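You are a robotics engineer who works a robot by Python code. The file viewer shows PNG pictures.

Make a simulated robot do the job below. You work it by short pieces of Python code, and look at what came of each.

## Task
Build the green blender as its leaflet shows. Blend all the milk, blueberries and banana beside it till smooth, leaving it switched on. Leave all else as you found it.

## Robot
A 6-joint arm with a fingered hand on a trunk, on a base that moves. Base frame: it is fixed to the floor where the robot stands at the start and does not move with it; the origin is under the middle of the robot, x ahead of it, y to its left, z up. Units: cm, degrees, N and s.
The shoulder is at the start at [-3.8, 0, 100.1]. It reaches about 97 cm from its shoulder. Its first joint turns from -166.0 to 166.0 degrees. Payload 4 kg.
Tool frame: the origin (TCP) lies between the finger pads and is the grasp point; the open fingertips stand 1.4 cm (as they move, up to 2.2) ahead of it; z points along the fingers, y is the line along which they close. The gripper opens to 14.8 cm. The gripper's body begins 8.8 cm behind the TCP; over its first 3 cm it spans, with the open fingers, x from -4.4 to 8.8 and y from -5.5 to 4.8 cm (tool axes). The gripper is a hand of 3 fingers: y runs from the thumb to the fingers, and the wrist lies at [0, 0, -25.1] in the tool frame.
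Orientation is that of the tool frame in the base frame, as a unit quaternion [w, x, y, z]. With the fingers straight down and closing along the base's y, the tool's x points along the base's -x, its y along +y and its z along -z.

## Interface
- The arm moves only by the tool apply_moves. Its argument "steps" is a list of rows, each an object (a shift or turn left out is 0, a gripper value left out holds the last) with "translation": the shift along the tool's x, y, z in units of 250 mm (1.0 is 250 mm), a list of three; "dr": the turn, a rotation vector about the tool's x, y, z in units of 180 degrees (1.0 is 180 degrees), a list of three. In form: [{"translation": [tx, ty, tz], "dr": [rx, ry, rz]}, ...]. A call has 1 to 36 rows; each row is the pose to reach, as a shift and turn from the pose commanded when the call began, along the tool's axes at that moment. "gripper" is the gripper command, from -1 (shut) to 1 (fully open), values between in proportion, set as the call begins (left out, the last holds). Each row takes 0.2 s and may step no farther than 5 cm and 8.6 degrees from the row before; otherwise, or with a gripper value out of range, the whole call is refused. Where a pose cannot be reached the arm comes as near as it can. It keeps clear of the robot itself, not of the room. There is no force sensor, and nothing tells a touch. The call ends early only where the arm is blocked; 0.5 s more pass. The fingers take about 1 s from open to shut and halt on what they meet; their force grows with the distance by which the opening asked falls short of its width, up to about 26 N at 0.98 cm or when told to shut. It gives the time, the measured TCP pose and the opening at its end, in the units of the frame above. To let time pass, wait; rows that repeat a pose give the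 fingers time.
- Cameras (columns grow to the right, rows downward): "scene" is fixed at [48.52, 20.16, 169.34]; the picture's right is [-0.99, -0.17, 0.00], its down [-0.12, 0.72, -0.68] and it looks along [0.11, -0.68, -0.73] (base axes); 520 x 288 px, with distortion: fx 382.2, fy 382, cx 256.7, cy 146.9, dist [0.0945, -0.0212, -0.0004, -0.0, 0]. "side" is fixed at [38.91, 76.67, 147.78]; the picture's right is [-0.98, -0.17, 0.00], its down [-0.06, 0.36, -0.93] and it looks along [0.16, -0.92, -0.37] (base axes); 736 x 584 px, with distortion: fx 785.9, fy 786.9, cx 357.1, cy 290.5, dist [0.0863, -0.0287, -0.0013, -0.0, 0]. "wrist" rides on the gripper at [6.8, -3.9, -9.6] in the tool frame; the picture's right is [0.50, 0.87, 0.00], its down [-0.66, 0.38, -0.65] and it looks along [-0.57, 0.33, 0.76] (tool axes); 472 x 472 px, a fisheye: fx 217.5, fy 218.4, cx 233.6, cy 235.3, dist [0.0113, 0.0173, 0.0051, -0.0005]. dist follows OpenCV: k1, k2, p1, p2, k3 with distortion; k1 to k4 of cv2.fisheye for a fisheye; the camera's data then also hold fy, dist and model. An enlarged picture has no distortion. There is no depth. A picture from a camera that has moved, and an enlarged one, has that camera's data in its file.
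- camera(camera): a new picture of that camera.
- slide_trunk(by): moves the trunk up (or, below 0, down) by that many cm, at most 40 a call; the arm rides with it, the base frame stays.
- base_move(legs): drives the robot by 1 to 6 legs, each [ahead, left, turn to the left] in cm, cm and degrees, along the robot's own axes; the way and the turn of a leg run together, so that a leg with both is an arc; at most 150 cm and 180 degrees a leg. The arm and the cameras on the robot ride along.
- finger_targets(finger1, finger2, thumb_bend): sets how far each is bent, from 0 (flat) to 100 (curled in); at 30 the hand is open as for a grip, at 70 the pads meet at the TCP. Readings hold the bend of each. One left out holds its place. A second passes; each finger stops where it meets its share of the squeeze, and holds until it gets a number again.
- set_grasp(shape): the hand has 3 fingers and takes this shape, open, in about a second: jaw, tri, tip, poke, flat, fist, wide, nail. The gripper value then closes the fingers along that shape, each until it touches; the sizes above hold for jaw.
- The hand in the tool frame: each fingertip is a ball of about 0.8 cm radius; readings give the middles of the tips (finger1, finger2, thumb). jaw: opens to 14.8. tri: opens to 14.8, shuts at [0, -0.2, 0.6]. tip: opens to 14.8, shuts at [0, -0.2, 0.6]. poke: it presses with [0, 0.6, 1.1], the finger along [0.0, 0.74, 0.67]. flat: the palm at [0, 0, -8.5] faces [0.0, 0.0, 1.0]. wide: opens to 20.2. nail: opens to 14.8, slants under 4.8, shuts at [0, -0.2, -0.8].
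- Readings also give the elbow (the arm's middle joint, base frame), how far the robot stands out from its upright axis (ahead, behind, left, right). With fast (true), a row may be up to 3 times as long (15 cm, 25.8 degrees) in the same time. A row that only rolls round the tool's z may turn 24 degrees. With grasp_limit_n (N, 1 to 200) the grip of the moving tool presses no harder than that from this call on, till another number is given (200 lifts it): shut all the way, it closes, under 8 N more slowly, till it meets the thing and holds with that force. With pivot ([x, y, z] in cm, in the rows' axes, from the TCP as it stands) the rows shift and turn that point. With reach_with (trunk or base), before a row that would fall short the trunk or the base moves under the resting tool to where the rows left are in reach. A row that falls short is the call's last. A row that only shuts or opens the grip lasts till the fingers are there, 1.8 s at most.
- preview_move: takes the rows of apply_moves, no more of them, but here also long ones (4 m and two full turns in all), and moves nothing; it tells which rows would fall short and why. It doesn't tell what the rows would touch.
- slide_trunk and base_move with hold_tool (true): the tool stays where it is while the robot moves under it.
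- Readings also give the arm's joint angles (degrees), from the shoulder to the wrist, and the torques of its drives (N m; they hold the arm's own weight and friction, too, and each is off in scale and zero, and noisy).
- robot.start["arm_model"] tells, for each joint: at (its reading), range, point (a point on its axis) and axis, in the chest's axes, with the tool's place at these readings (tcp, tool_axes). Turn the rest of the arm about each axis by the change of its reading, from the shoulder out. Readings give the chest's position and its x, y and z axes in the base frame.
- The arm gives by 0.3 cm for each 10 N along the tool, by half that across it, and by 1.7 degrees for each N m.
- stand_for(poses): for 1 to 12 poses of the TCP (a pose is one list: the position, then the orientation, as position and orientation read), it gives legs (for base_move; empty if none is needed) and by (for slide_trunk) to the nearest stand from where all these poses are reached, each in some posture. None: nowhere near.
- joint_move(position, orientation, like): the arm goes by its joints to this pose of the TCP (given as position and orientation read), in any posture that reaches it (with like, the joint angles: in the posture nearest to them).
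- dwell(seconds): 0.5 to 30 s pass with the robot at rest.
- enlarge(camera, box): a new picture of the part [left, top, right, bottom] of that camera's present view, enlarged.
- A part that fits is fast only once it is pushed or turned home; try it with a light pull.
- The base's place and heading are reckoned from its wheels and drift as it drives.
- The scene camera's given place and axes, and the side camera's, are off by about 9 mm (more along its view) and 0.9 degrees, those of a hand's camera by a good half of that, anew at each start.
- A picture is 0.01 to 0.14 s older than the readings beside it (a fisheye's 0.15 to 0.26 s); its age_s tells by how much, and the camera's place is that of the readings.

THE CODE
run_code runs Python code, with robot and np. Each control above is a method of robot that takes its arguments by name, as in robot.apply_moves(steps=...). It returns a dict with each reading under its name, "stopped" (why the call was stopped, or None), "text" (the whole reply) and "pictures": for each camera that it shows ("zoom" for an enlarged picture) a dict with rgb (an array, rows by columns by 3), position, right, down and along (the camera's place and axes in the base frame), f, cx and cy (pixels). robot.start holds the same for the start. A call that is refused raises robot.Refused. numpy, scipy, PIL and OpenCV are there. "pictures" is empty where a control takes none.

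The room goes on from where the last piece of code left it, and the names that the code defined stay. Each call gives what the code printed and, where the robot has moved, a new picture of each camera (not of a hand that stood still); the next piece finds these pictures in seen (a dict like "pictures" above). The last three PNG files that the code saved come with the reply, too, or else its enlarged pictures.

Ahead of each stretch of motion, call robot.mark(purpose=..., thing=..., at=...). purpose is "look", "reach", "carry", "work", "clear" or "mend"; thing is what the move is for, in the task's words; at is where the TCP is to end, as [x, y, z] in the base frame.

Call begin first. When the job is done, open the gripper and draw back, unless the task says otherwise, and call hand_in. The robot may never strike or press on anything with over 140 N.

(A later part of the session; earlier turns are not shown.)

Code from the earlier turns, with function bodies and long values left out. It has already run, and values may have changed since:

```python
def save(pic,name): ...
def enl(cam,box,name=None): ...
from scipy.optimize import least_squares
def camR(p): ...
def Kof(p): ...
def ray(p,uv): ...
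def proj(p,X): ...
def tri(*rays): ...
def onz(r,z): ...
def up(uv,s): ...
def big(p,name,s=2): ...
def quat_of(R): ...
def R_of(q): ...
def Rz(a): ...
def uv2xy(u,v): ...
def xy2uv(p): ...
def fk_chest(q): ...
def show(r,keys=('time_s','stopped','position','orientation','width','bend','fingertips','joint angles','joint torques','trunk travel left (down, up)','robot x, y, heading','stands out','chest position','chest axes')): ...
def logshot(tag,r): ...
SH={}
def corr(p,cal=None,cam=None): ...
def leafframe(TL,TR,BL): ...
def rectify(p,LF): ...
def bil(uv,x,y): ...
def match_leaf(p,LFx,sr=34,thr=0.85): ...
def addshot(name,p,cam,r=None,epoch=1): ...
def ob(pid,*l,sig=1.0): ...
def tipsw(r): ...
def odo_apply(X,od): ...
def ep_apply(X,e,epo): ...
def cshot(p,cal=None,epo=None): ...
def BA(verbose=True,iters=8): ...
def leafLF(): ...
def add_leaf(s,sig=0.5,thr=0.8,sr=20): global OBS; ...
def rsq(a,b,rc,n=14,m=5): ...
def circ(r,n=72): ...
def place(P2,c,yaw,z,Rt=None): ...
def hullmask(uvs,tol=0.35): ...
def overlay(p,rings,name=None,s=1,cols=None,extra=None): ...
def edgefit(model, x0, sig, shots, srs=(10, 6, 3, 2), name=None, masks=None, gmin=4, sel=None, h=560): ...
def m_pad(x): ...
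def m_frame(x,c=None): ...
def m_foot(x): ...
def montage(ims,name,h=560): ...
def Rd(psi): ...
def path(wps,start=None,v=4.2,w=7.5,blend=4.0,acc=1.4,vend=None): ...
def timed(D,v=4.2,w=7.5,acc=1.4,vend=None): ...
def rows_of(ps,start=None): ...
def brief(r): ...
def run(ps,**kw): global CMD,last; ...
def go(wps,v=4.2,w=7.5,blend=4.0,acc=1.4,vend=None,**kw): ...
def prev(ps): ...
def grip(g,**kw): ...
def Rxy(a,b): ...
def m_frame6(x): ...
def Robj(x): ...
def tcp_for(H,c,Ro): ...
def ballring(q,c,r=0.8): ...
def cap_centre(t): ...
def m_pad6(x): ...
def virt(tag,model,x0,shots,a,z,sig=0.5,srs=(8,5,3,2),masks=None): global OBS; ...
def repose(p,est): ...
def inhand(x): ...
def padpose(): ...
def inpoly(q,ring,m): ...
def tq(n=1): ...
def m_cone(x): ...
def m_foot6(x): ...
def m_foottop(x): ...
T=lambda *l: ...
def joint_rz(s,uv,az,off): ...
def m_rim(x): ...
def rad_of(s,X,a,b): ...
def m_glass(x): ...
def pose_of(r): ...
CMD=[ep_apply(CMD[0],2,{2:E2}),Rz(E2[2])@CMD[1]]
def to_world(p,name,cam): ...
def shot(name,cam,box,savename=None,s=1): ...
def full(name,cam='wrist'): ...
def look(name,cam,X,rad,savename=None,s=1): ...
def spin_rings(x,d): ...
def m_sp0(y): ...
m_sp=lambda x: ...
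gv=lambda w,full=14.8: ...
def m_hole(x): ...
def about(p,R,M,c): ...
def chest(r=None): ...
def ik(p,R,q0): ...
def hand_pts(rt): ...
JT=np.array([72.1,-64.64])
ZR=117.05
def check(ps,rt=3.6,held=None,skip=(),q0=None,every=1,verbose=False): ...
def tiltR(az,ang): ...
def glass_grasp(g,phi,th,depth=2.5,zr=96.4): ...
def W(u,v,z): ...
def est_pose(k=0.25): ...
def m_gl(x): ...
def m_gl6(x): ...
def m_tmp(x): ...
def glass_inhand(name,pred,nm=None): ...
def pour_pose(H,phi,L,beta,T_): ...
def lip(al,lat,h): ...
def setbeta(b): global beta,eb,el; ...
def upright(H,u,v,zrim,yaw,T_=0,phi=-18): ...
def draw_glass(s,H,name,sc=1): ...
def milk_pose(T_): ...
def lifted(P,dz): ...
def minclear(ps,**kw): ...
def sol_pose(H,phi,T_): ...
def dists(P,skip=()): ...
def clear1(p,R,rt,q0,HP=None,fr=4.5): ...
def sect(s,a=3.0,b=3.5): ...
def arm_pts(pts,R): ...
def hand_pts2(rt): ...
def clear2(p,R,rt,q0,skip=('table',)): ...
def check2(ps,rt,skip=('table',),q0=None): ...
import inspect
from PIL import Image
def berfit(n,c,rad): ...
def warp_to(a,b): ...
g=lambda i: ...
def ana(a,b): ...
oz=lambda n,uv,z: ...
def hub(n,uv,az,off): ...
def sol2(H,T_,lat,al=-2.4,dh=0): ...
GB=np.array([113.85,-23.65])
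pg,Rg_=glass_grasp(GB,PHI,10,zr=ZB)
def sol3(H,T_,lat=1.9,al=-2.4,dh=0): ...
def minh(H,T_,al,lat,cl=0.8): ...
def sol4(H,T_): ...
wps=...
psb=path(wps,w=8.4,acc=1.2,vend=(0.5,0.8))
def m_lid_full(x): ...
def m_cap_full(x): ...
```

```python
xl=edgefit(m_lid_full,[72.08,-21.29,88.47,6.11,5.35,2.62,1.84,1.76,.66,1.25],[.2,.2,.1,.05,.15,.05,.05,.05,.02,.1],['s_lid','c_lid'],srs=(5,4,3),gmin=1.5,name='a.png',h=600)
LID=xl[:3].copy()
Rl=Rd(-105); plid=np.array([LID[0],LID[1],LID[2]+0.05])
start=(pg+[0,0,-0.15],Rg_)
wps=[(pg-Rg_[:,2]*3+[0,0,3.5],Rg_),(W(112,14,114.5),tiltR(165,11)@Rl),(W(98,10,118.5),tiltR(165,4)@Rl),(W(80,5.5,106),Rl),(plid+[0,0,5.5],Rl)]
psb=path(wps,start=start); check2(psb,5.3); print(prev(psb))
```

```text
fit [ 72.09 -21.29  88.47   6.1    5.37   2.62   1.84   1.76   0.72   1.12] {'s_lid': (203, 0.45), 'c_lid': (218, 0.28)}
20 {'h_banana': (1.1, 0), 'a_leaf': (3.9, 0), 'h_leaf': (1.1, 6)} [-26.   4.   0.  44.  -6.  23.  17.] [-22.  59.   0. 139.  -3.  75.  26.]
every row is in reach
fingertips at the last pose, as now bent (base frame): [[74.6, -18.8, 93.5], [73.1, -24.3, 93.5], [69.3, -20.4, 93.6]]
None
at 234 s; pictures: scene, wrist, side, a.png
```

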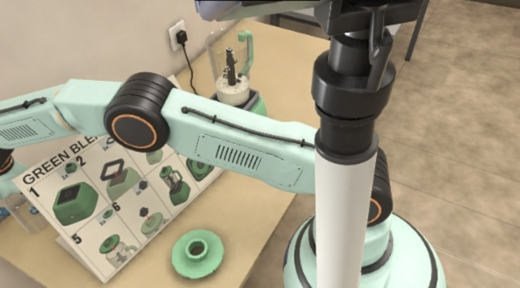

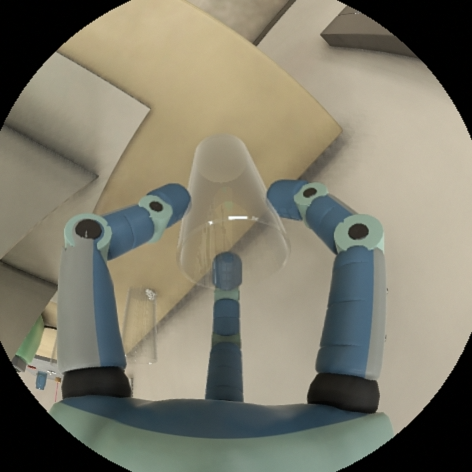

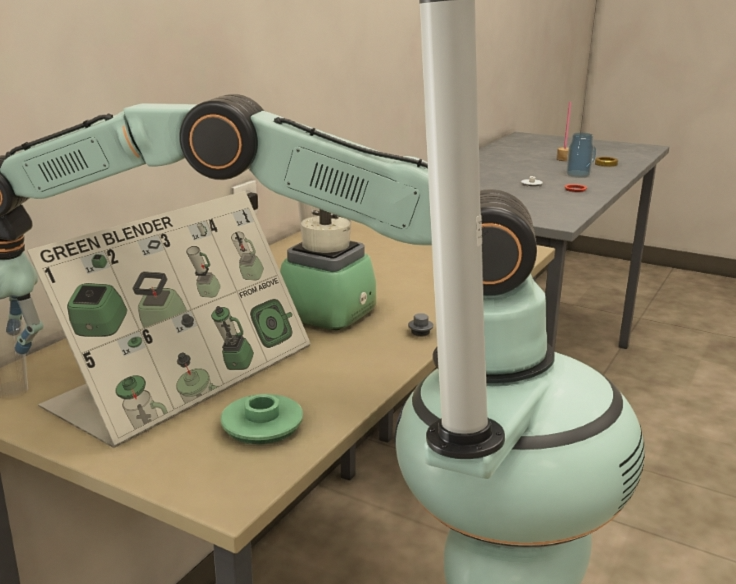

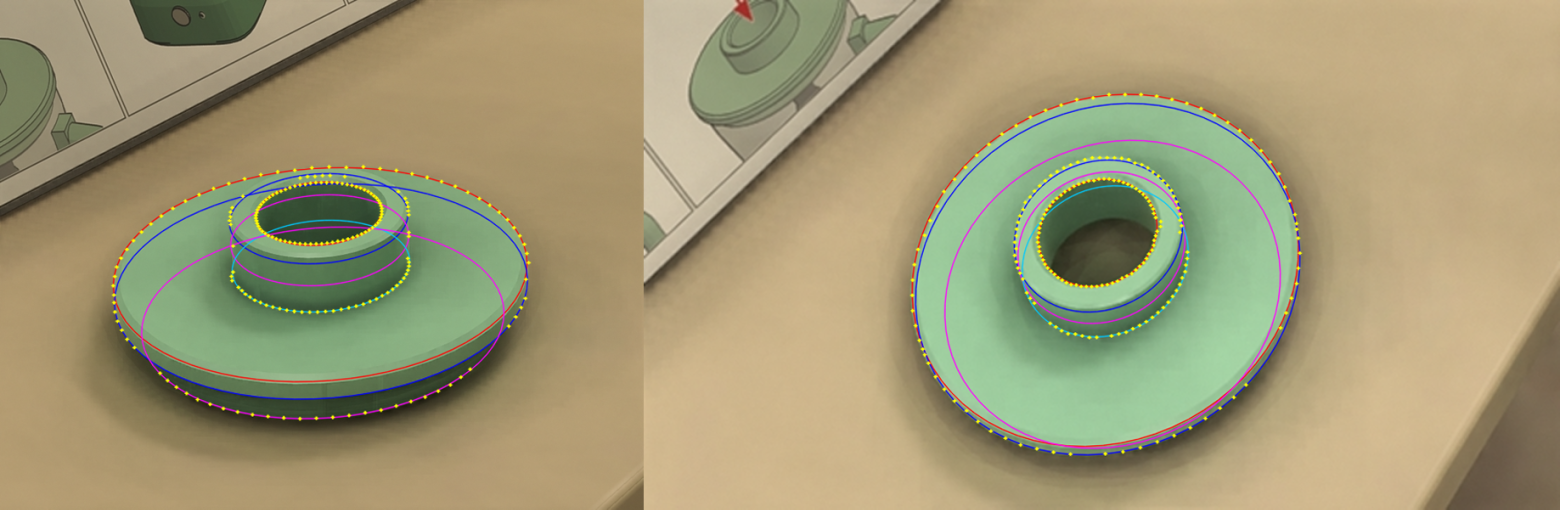

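```python
wps=[(pg-Rg_[:,2]*2+[0,0,4.5],Rg_),(W(113.6,12.5,116),tiltR(165,13)@Rl),(W(98,9.5,119.5),tiltR(165,4)@Rl),(W(80,5.5,106),Rl),(plid+[0,0,5.0],Rl)]
psb=path(wps,start=start); check2(psb,5.3)
r=run([start])
robot.mark(purpose='clear',thing='empty banana glass',at=(pg+[0,0,7]).round(1).tolist())
r=grip(gv(8.6))
look('wg8','wrist',np.r_[GB,91],9,'b.png')
psb=path(wps); print(prev(psb))
```

```text
21 {'h_banana': (1.1, 0), 'a_leaf': (3.9, 0), 'h_leaf': (2.6, 4)} [-26.   4.   0.  42.  -7.  22.  15.] [-20.  60.   0. 139.  -3.  76.  26.]
t 234.8 stop None pos [113.64 -23.64  94.56] err [-0.11 -0.01  0.12] aerr [-0.33 -0.11 -0.07] w 4.97 bend [56.0, 57.0, 57.0] 
  q [-22.0, 59.5, 0.0, 45.3, -6.0, 60.3, 18.9] tq [-0.71, -24.37, -0.07, -6.85, 0.16, -0.14, -0.08] chest [37.58, -22.92, 115.42]
t 235.9 stop None pos [113.59 -23.58  94.51] err [-0.16  0.05  0.07] aerr [-0.24 -0.04 -0.07] w 8.73 bend [46.0, 47.0, 47.0] 
  q [-21.9, 59.4, 0.0, 45.6, -6.0, 60.0, 18.9] tq [-0.82, -26.06, -0.15, -7.98, 0.0, -0.16, -0.05] chest [37.59, -22.92, 115.42]
every row is in reach
fingertips at the last pose, as now bent (base frame): [[75.9, -17.5, 92.9], [73.6, -26.1, 93.0], [67.3, -19.9, 92.9]]
None
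at 236 s; pictures: scene, wrist, side, b.png
```

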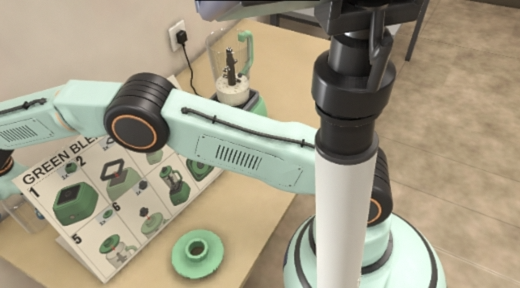

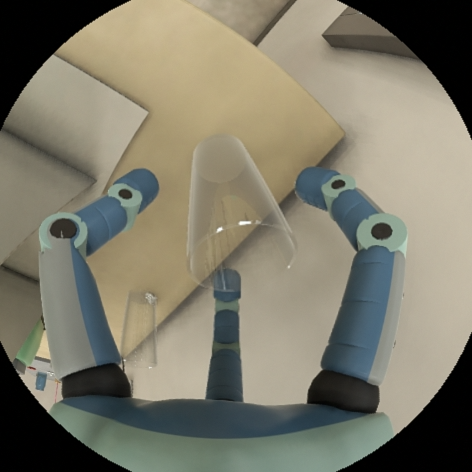

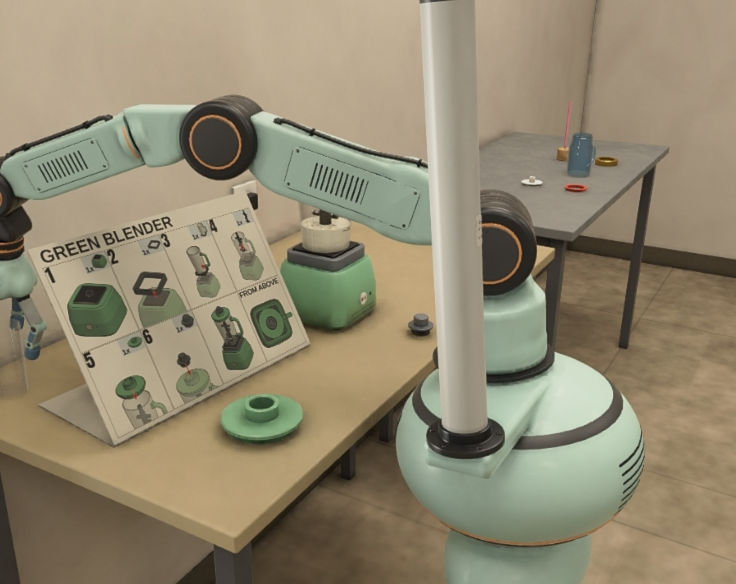

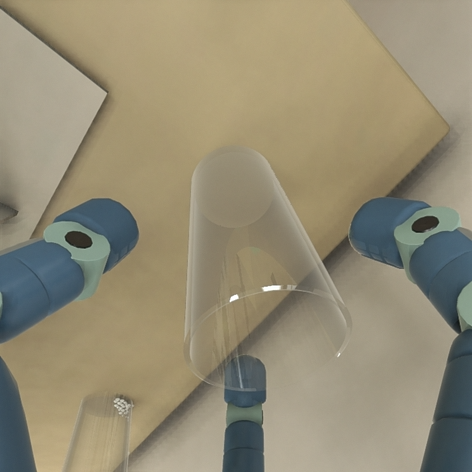

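```python
wps[0]=(pg+[0.25,0.05,7.5],Rg_)
psb=path(wps,blend=3.5); check2(psb,5.3)
robot.mark(purpose='reach',thing='lid',at=plid.round(1).tolist())
r=run(psb)
look('wl1','wrist',LID+[0,0,-1.5],8.5)
def m_lid(x,parts=None):
    Rt=Rxy(x[3],x[4]); c=np.array(x[:3]); Rd_,rp,rb,rh,hb,td,dp=xl[3:10]
    return [(place(circ(rh),c,0,0,Rt),'all'),(place(circ(rb),c,0,-0.12,Rt),'hull2'),(place(circ(rb),c,0,-hb/2,Rt),'hull2'),(place(circ(rb),c,0,-hb,Rt),'hull2'),
            (place(circ(Rd_),c,0,-hb-0.15,Rt),'hull1'),(place(circ(Rd_),c,0,-hb-td,Rt),'hull1'),(place(circ(rp),c,0,-hb-td-dp,Rt),'hull1')]
x=edgefit(m_lid,[*LID,0,0],[.6,.6,.5,.3,.3],['wl1'],srs=(12,8,5,3,2),gmin=2,name='a.png',h=700)
```

```text
21 {'h_banana': (1.2, 1), 'a_leaf': (3.9, 0), 'h_leaf': (2.8, 7)} [-26.   4.   0.  39.  -7.  22.  15.] [-20.  60.   0. 139.  -3.  76.  26.]
t 240.6 stop None pos [ 71.81 -21.36  93.59] err [-0.28 -0.07  0.07] aerr [-0.34 -0.12  0.18] w 8.69 bend [47.0, 47.0, 47.0] 
  q [-26.0, 13.5, 0.0, 140.0, -8.0, 21.4, 27.8] tq [-0.53, -10.86, -0.09, -4.03, -0.03, -0.07, 0.0] chest [37.58, -22.92, 115.42]
fit [ 72.   -21.11  88.55   0.59   0.01] {'wl1': (204, 0.22)}
at 241 s; pictures: scene, wrist, side, a.png
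```

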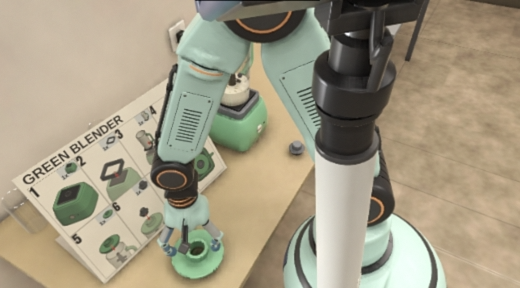

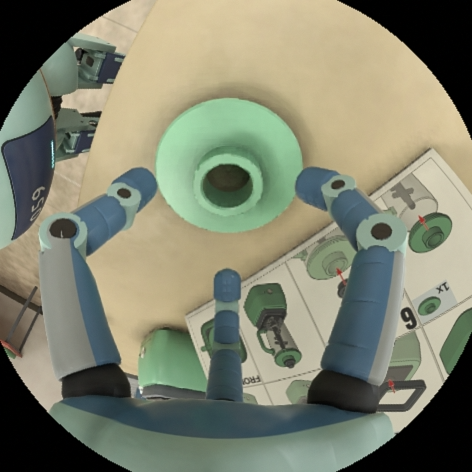

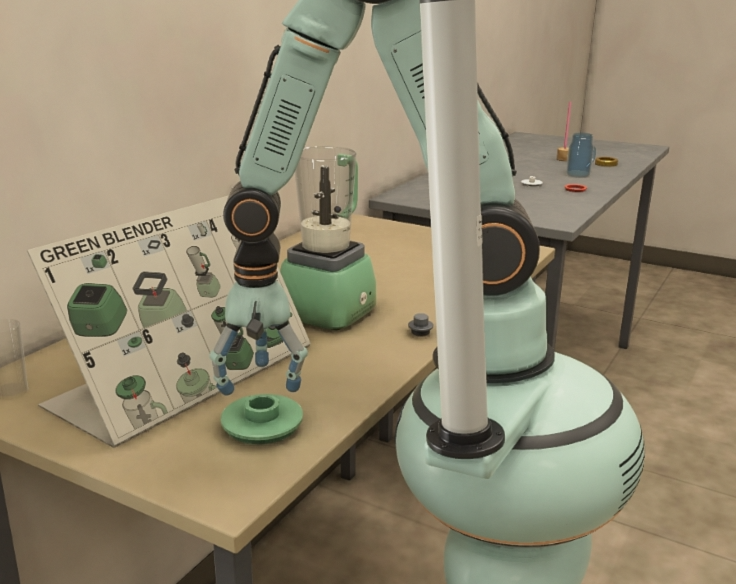

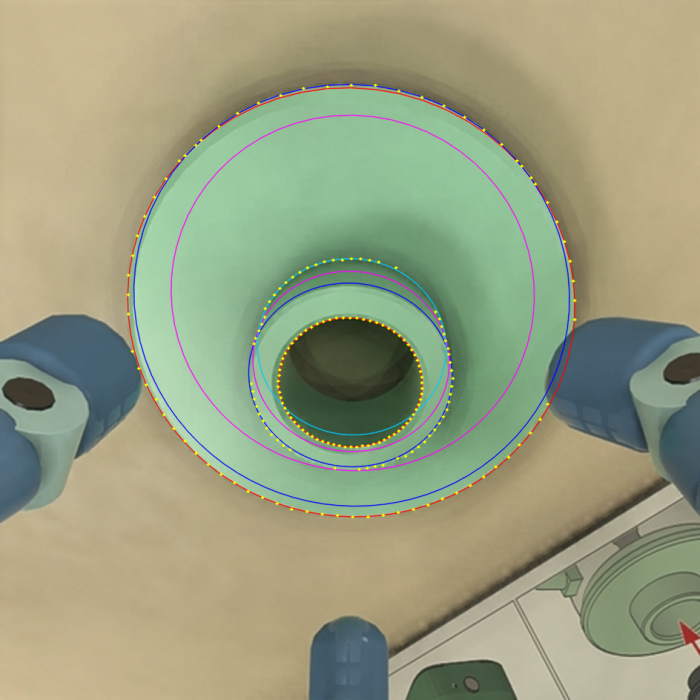

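```python
LIDw=x[:3].copy(); plid=np.array([72.02,-21.15,88.5])
ps=path([(plid,Rl)],v=2.4,vend=(0.6,0.8))
r=run(ps,gripper=gv(7.4)); print(r['fingertips'])
r=grip(-1,grasp_limit_n=24); print(r['fingertips'])
shot('wl2','wrist',[120,90,340,310])
x=edgefit(m_lid,[*LIDw,0,0],[.4,.4,.3,2,2],['wl2'],srs=(10,6,4,3,2),gmin=2,name='a.png',h=700)
look('sl2','side',LID+[0,0,1],9,'b.png')
```

```text
t 241.9 stop None pos [ 71.73 -21.22  88.64] err [-0.29 -0.07  0.14] aerr [-0.34 -0.12  0.11] w 7.3 bend [50.0, 50.0, 50.0] 
  q [-25.8, 22.2, 0.0, 140.3, -13.4, 12.5, 33.3] tq [-0.14, -13.61, -0.06, -2.84, -0.04, -0.04, -0.02] chest [37.6, -22.92, 115.42]
[[3.92, 2.22, 0.66], [-3.89, 2.27, 0.65], [0.01, -4.47, 0.54]]
t 243.4 stop None pos [ 71.71 -21.24  88.66] err [-0.31 -0.09  0.16] aerr [-0.34 -0.12  0.11] w 4.69 bend [56.0, 57.0, 58.0] 
  q [-25.8, 22.2, 0.0, 140.3, -13.5, 12.5, 33.3] tq [-0.47, -12.75, -0.08, -3.08, -0.04, -0.06, -0.01] chest [37.59, -22.92, 115.42]
[[2.96, 1.66, 0.65], [-2.72, 1.57, 0.53], [-0.03, -3.01, 0.59]]
fit [ 71.95 -21.19  88.59   0.32   0.08] {'wl2': (175, 0.25)}
at 243 s; pictures: scene, wrist, side, a.png, b.png
```

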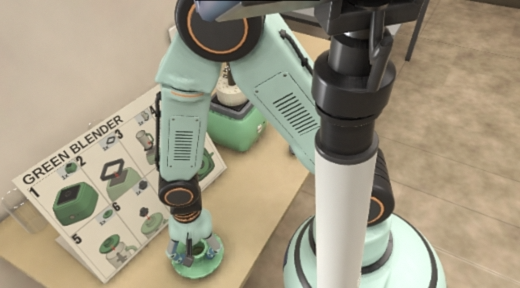

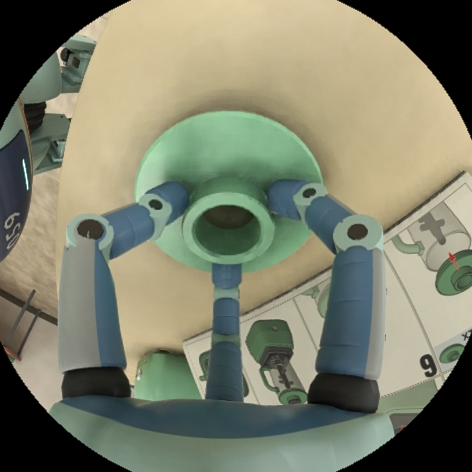

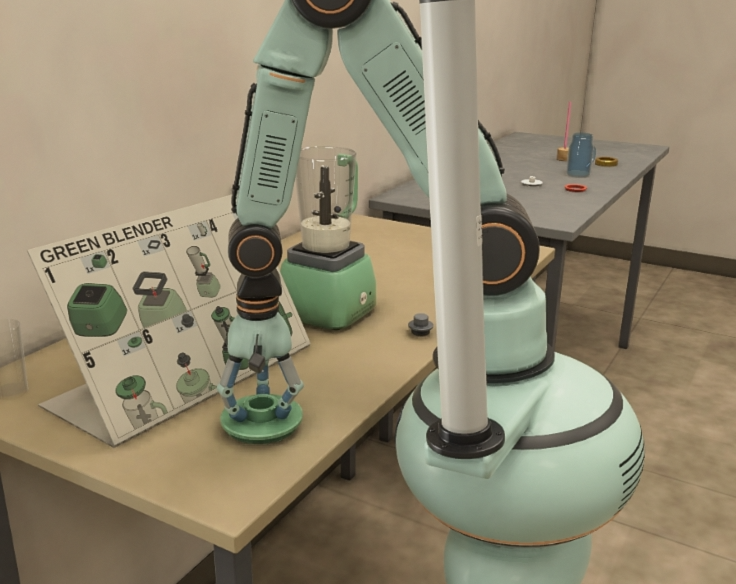

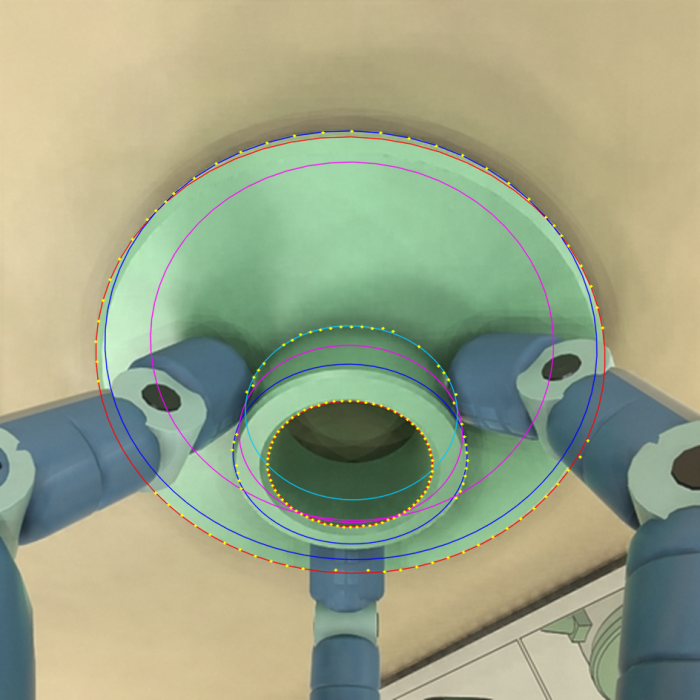

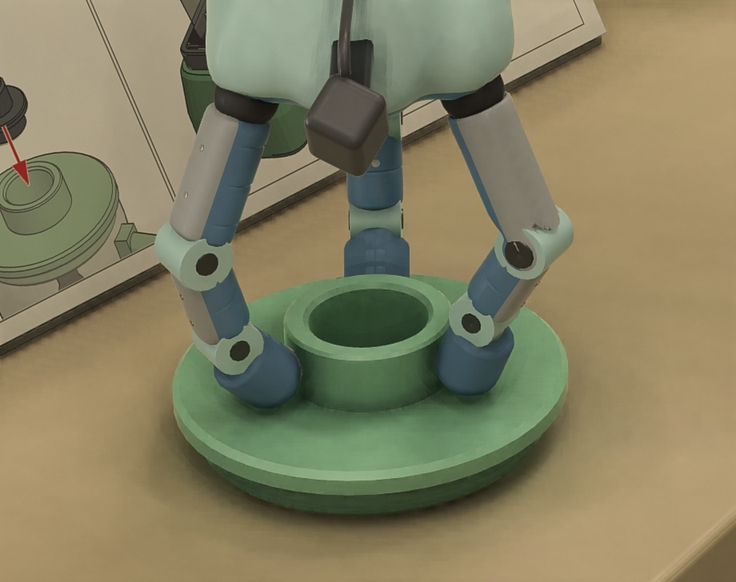

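```python
def inh(x):
    p,R=est_pose(); return (R.T@(np.array(x[:3])-p),R.T@Rxy(x[3],x[4]))
Hl=inh([x[0],x[1],x[2],0,0]); print(Hl[0])
def check3(ps,pts,skip=()):
    B={}
    for i,(p,R) in enumerate(ps):
        for k,v in dists(np.c_[pts[:,:3]@R.T+p,pts[:,3]],skip).items():
            if v<B.get(k,(5,))[0]: B[k]=(round(float(v),1),i)
    print('held',B)
LP=np.array([[*c,2.0,0.4] for c in circ(5.8,24)]+[[*c,3.3,0.3] for c in circ(5.1,24)])
ZL=ZR+2.48
def lidpose(c,Ro=np.eye(3),H=None,R=Rl):
    H=H or Hl; return (np.array(c)-R@H[0],R)
ph=lidpose([*JT,ZL+2.4])
wps=[(CMD[0]+[0,-0.3,6],Rl),(np.array([70,-40,117]),Rl),(np.array([71.6,-59,124.8]),Rl),(ph[0]+[0,0,1.8],Rl),ph]
psb=path(wps,vend=(0.8,0.8)); check2(psb,3.3); check3(psb,LP); print(prev(psb))
robot.mark(purpose='carry',thing='lid',at=lidpose([*JT,ZL])[0].round(1).tolist())
r=run(psb)
shot('wl3','wrist',[120,90,340,310]); look('sl3','side',[*JT,118],9); look('cl3','scene',[*JT,116],10); full('wl3f')
montage([SH['wl3']['rgb'],SH['sl3']['rgb']],'a.png',h=640); Image.fromarray(SH['cl3']['rgb']).save('b.png')
```

```text
[-0.01  0.01 -0.05]
19 {'h_jug': (3.6, 18)} [-25. -10.   0.  76. -10.  14. -39.] [ 34.  21.   0. 140.   3.  84.  30.]
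held {'table': (0.9, 0), 'jug': (1.3, 18), 'handle': (2.1, 18)}
every row is in reach
fingertips at the last pose, as now bent (base frame): [[74.6, -62.0, 121.5], [73.0, -67.4, 121.5], [69.3, -63.6, 121.5]]
None
t 247.6 stop None pos [ 71.97 -64.46 122.25] err [-0.12  0.16  0.37] aerr [-0.34 -0.12  0.18] w 4.61 bend [57.0, 59.0, 58.0] 
  q [33.4, 15.3, 0.0, 78.8, 3.1, 80.7, -39.3] tq [0.67, -16.73, -0.03, -8.01, -0.04, -0.05, -0.04] chest [37.59, -22.93, 115.42]
at 248 s; pictures: scene, wrist, side, a.png, b.png
```

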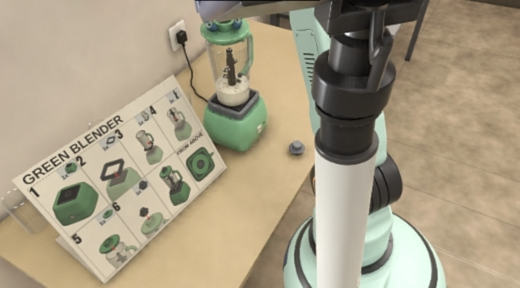

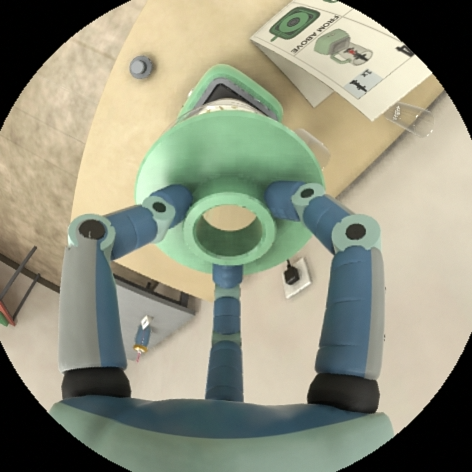

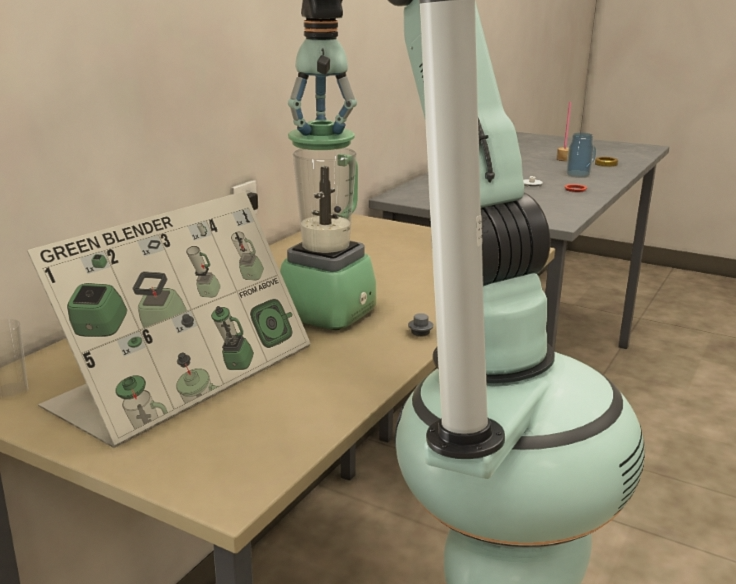

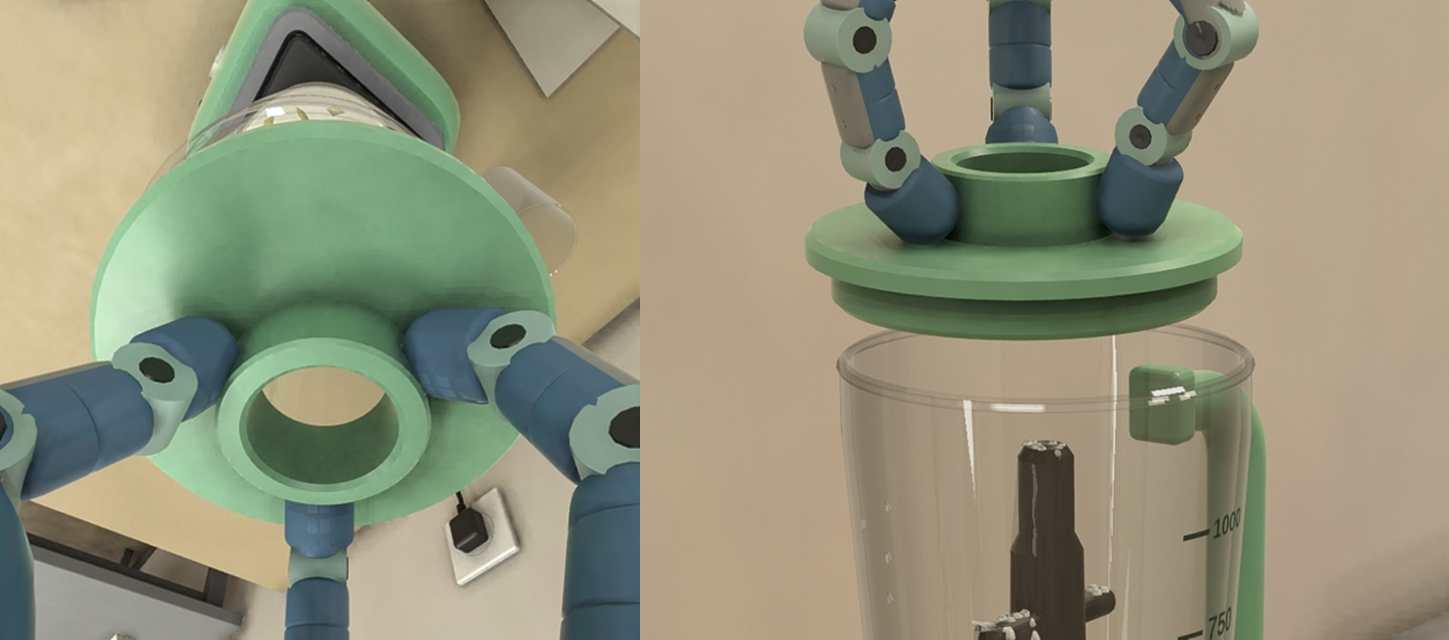

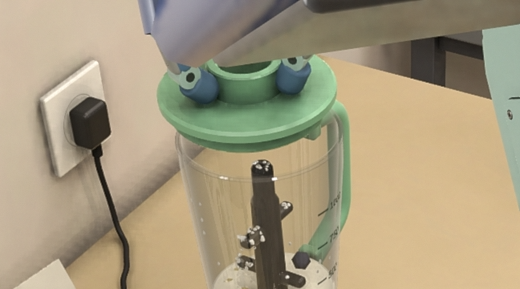

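```python
c0=CMD[0]+Rl@Hl[0]
mk={'cl3':lambda u:u[1]>75}
xa=edgefit(m_lid,[c0[0]+.4,c0[1],c0[2],0,0],[.6,.6,.5,1,1],['sl3','cl3'],srs=(14,9,6,4,3),gmin=2,name='a.png',h=600,masks=mk)
def m_rim2(x):
    c=np.array([x[0],x[1],0]); out=[]
    for a in np.linspace(-90,90,7): out.append((place(circ(x[3]+0.2*np.cos(np.radians(a))),c,0,x[2]-0.2+0.2*np.sin(np.radians(a))),'hull'))
    return out
Ql={s:proj(cshot(SH[s]),place(circ(6.2),xa[:3],0,-2.4)) for s in('sl3','cl3')}
mk={'sl3':lambda u:u[1]>315 or u[0]>520,'cl3':lambda u:u[1]>140}
xb=edgefit(m_rim2,[*JT,ZR,5.7],[.6,.6,.5,.15],['sl3','cl3'],srs=(7,5,3,2),gmin=1.2,name='b.png',h=600,masks=mk)
xw=edgefit(m_lid,[*c0,0,0],[.4,.4,.3,2,2],['wl3'],srs=(10,6,4,3,2),gmin=2)
print(c0,xa,xb,xw)
im=shot('wl3r','wrist',[160,85,300,150]); montage([overlay(SH['wl3r'],[place(circ(5.9),np.r_[JT,0],0,ZR-.2),place(circ(5.5),np.r_[JT,0],0,ZR-.2)],s=3)],'c.png',h=650)
```

```text
fit [ 72.69 -64.68 122.05   7.59  -0.05] {'sl3': (140, 1.15), 'cl3': (57, 0.65)}
fit [ 72.4  -65.72 116.76   5.74] {'sl3': (71, 0.3), 'cl3': (47, 0.68)}
fit [ 72.16 -64.49 122.23  -0.33  -0.01] {'wl3': (160, 0.29)}
[ 72.1  -64.64 121.93] [ 72.69 -64.68 122.05   7.59  -0.05] [ 72.4  -65.72 116.76   5.74] [ 72.16 -64.49 122.23  -0.33  -0.01]
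at 248 s; pictures: a.png, b.png, c.png
```

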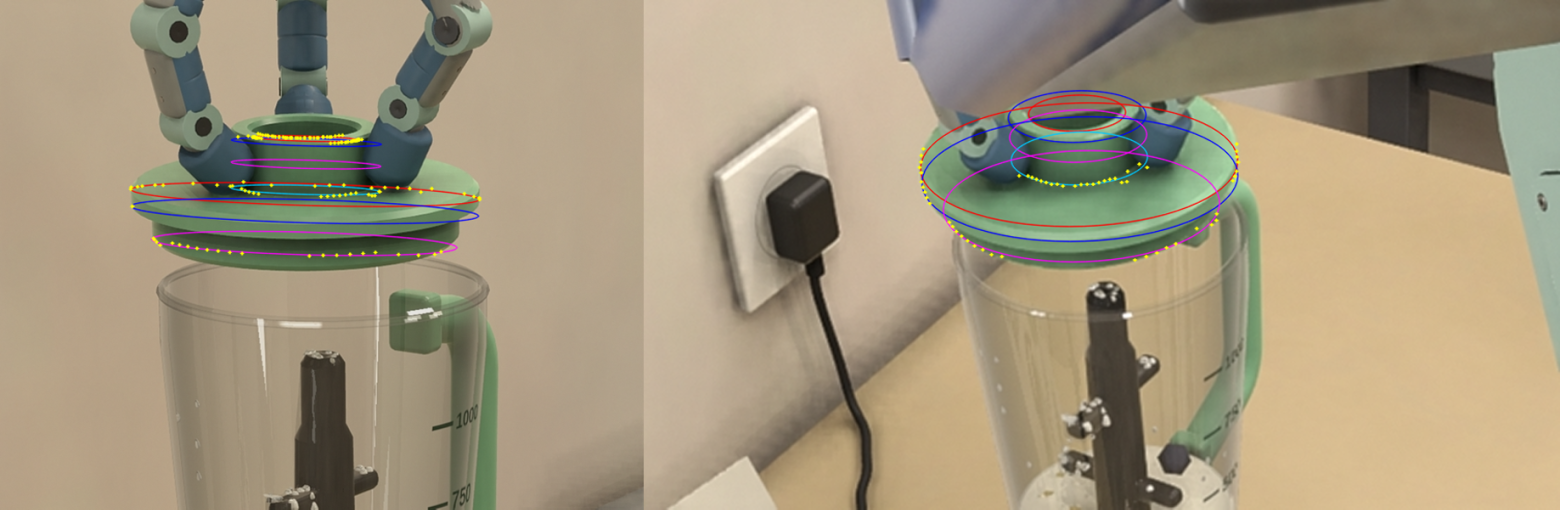

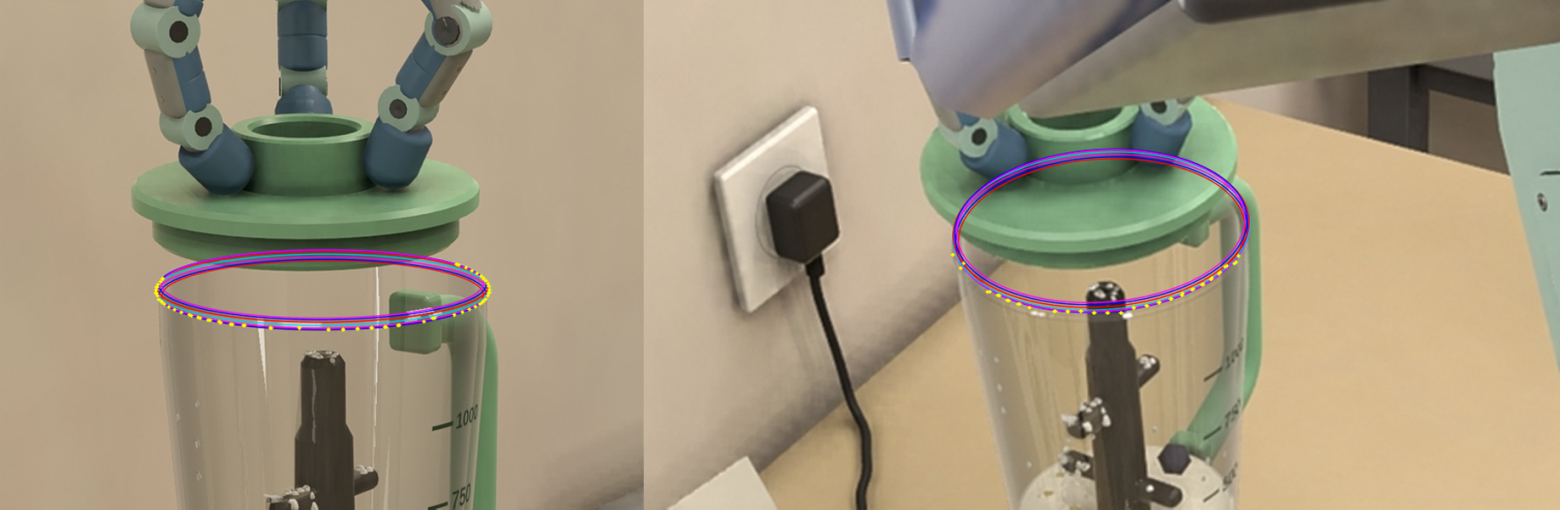

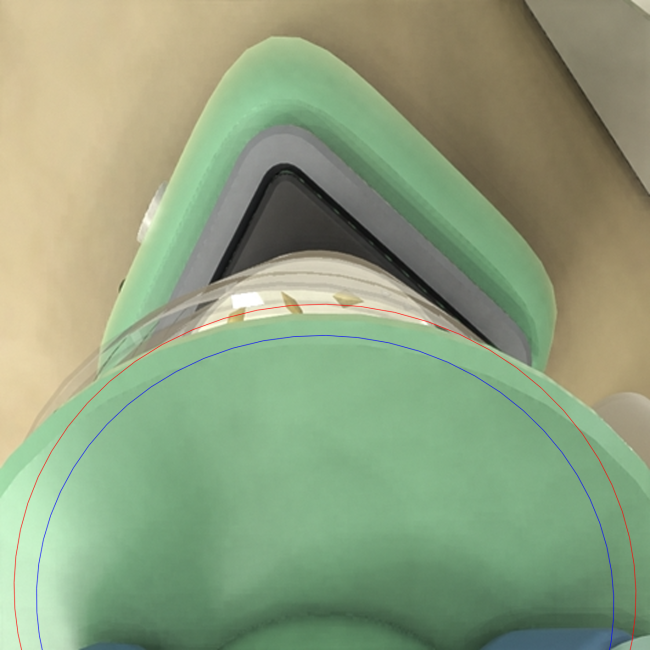

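```python
im=SH['wl3r']['rgb'].astype(float); im=np.clip((im-110)*2.2+110,0,255).astype('uint8')
Image.fromarray(im[150:380]).resize((472*3,230*3),Image.BICUBIC).save('a.png')
Image.fromarray(SH['sl3']['rgb'][100:420,130:580]).resize((450*3,320*3),Image.BICUBIC).save('b.png')
Image.fromarray(SH['cl3']['rgb'][40:210,140:370]).resize((230*6,170*6),Image.BICUBIC).save('c.png')
```

```text
at 248 s; pictures: a.png, b.png, c.png
```

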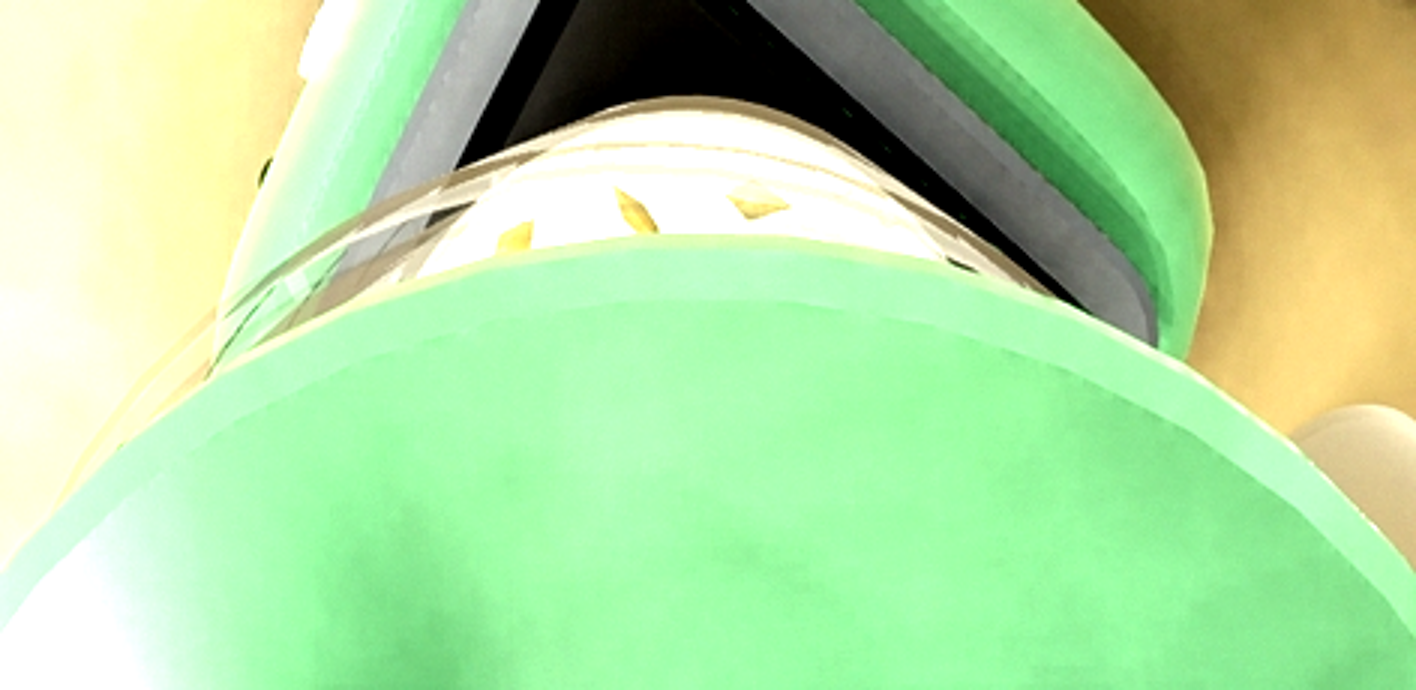

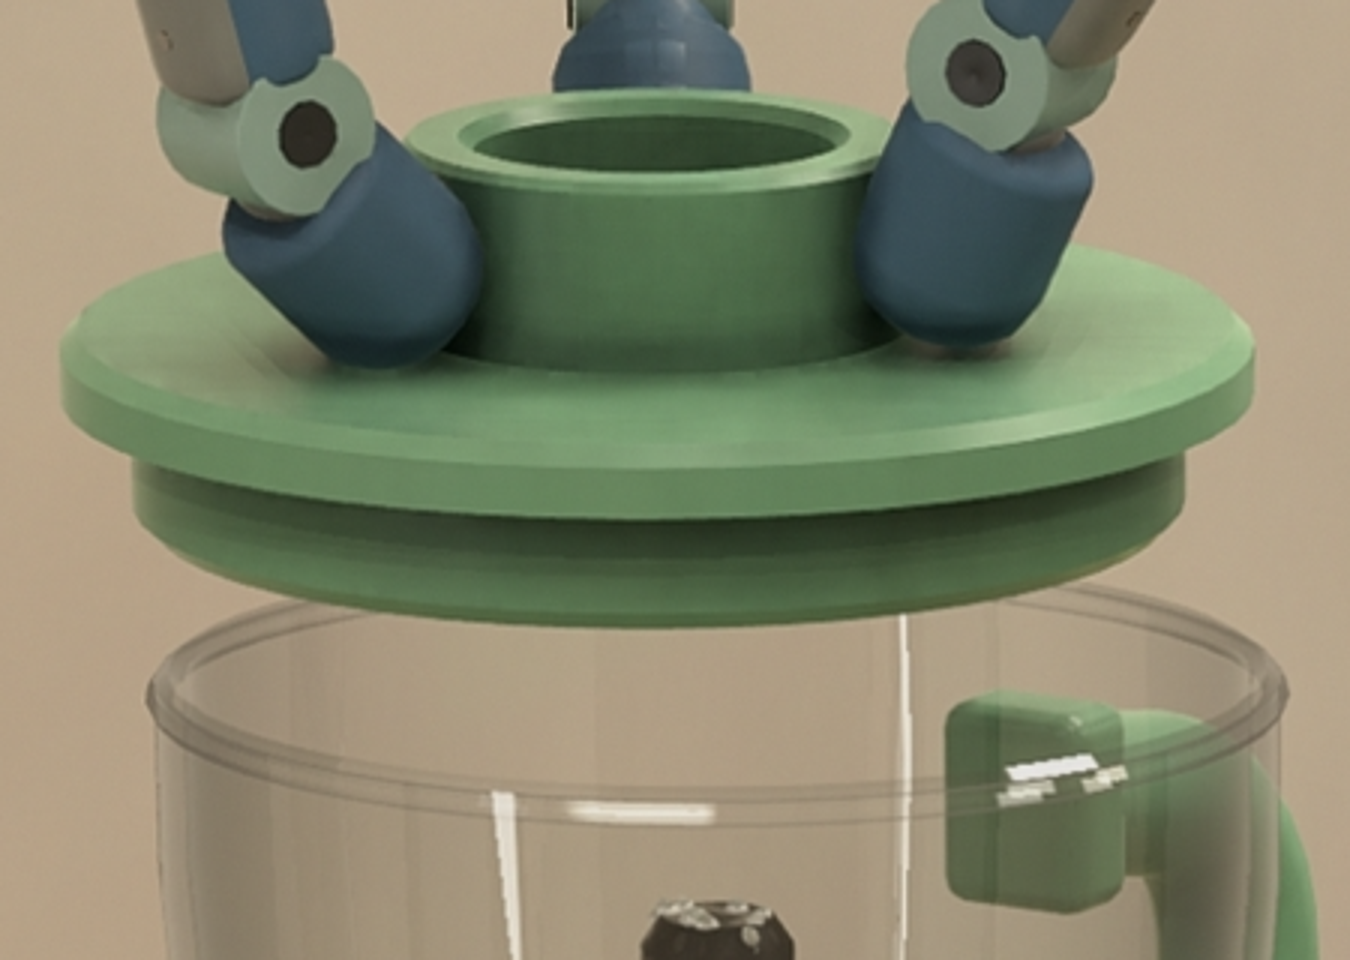

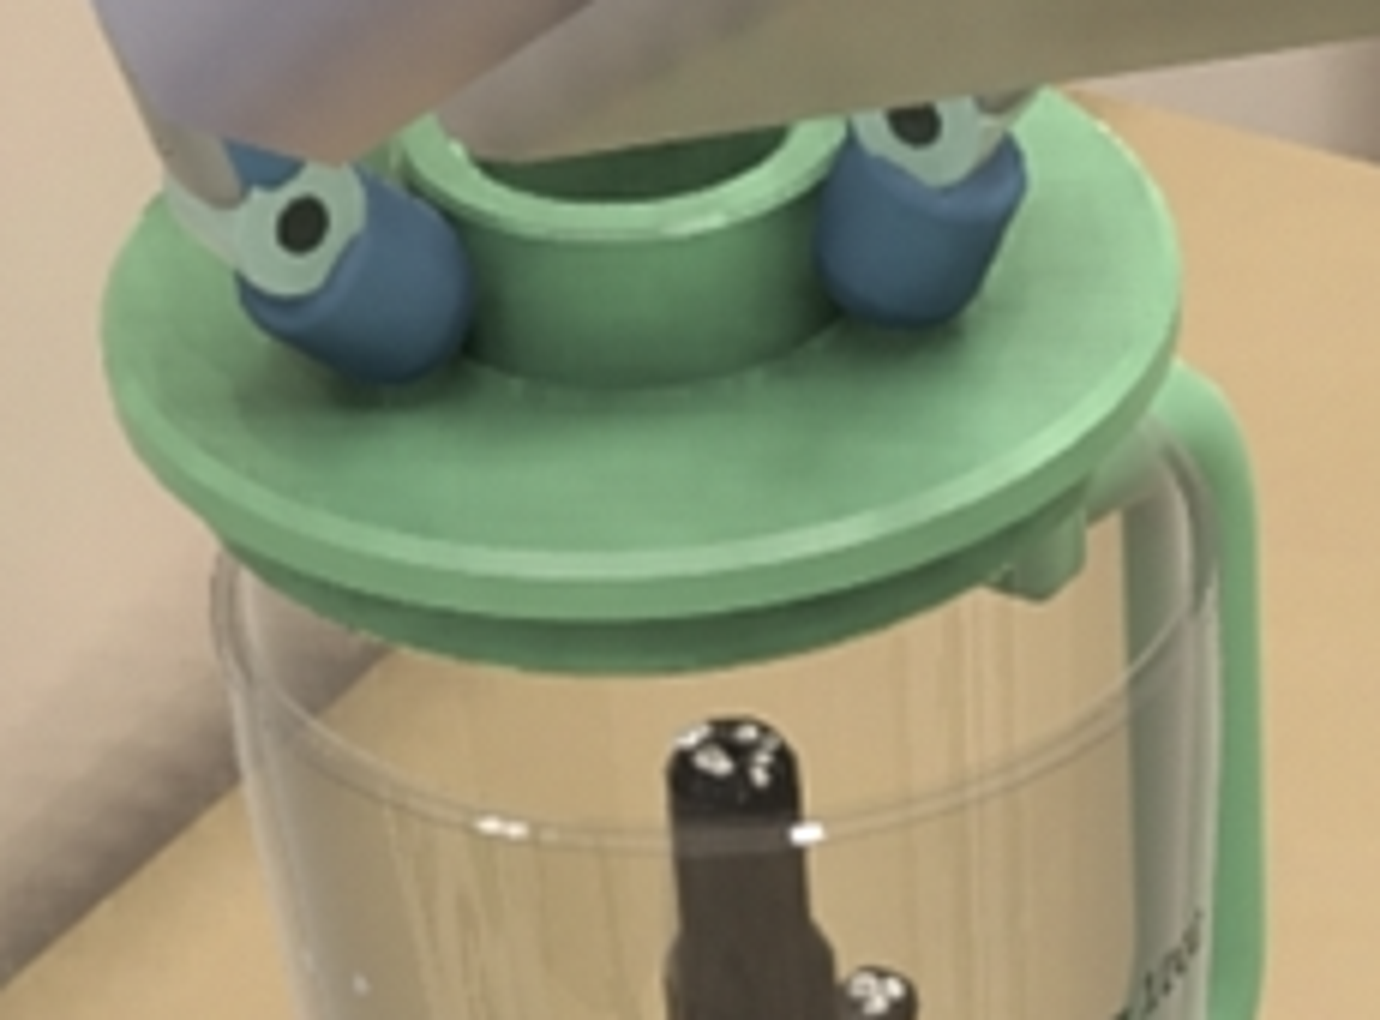

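```python
def ringres(shotn,pts,c,r):
    U=proj(cshot(SH[shotn]),place(circ(r,720),np.array(c),0,0)); P=np.array(pts,float)
    d=np.linalg.norm(P[:,None]-U[None],axis=2); j=d.argmin(1); t=U[(j+1)%720]-U[j-1]; t/=np.linalg.norm(t,axis=1)[:,None]
    return np.cross(t,P-U[j])
f=lambda L,s,o:[((x+.5)/s-.5+o[0],(y+.5)/s-.5+o[1]) for x,y in L]
sl=f([(61,400),(1254,392),(655,519),(300,493),(1000,493)],3,(130,100)); sr_o=f([(146,700),(1290,694)],3,(130,100)); sr_c=f([(720,809),(400,790),(1000,790),(300,612),(1100,594)],3,(130,100))
cl=f([(620,620),(400,592),(1100,465),(900,572)],6,(140,40)); cl_t=f([(101,325),(1182,270)],6,(140,40)); cr_c=f([(500,826),(700,843),(808,833),(1000,778),(300,730)],6,(140,40)); cr_o=f([(211,600),(1221,550)],6,(140,40))
wr=f([(65,495),(130,395),(225,303),(300,250),(380,202),(460,168),(570,145),(680,141),(780,156),(880,184)],3,(0,150)); wl=f([(0,572),(100,468),(220,368),(380,282),(550,243),(700,235),(900,250),(1080,310),(1200,375),(1320,470),(1415,570)],3,(0,150))
so=least_squares(lambda c:np.r_[ringres('sl3',sl,c,6.1),ringres('cl3',cl,c,6.1),ringres('cl3',cl_t,c+[0,0,.5],6.1)],[72.5,-64.6,119.6]); cL=so.x; print('lid disc bottom',cL,so.fun.round(1))
so=least_squares(lambda c:np.r_[ringres('sl3',sr_o,c,5.85),ringres('sl3',sr_c,c,5.66),ringres('cl3',cr_c,c,5.66),ringres('cl3',cr_o,c,5.85)],[72.1,-64.6,116.8]); cR=so.x; print('rim',cR,so.fun.round(1),cR-cL)
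so=least_squares(lambda c:ringres('wl3r',wl,[*c,119.75],6.1),[72.1,-64.6]); wL=so.x; print('wrist lid',wL,so.fun.round(1))
for z in (116.6,116.8,117):
    so=least_squares(lambda c:ringres('wl3r',wr,[*c,z],5.85),[72.1,-64.6]); print('wrist rim',z,so.x,so.fun.round(1),so.x-wL)
```

```text
lid disc bottom [ 72.73 -64.63 119.8 ] [ 0.5  0.6  1.  -0.3 -0.3  0.5 -1.  -0.1  0.2  0.6  0.1]
rim [ 72.07 -64.38 116.9 ] [ 1.8  1.6  1.   1.5  0.5  0.6  3.   0.1 -0.  -0.1 -0.5 -0.8  0.4 -0.2] [-0.66  0.25 -2.9 ]
wrist lid [ 72.16 -64.5 ] [ 1.4 -1.6 -0.1  1.9 -0.1 -1.6  0.3 -0.3 -0.4 -0.4  1.5]
wrist rim 116.6 [ 71.74 -64.32] [ 0.5  0.1 -1.4 -1.7  0.1  1.6  1.6  1.1 -0.6 -1.7] [-0.42  0.18]
wrist rim 116.8 [ 71.77 -64.29] [-0.  -0.1 -1.3 -1.5  0.4  1.9  1.8  1.2 -0.7 -2.1] [-0.39  0.2 ]
wrist rim 117 [ 71.79 -64.26] [-0.5 -0.3 -1.2 -1.3  0.6  2.1  2.   1.2 -0.9 -2.6] [-0.36  0.23]
at 248 s; pictures: none, as the robot has not moved
```

```python
p1=CMD[0]+[-0.61,0.18,-1.25]; zseat=CMD[0][2]-2.72
r=run([(CMD[0]+[-0.45,0.13,-0.5],Rl),(p1,Rl)])
look('sl4','side',[*JT,118],9); look('cl4','scene',[*JT,116],10); shot('wl4r','wrist',[160,85,300,150])
Image.fromarray(SH['sl4']['rgb'][100:420,130:580]).resize((450*3,320*3),Image.BICUBIC).save('b.png')
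Image.fromarray(SH['cl4']['rgb'][40:210,140:370]).resize((230*5,170*5),Image.BICUBIC).save('c.png')
```

```text
t 248.4 stop None pos [ 71.35 -64.23 120.89] err [-0.13  0.21  0.26] aerr [-0.34 -0.12  0.18] w 4.61 bend [57.0, 59.0, 58.0] 
  q [33.8, 14.6, 0.0, 82.2, 3.2, 78.1, -39.9] tq [1.25, -16.08, -0.08, -7.98, -0.02, -0.04, -0.08] chest [37.6, -22.93, 115.42]
at 248 s; pictures: scene, wrist, side, b.png, c.png
```

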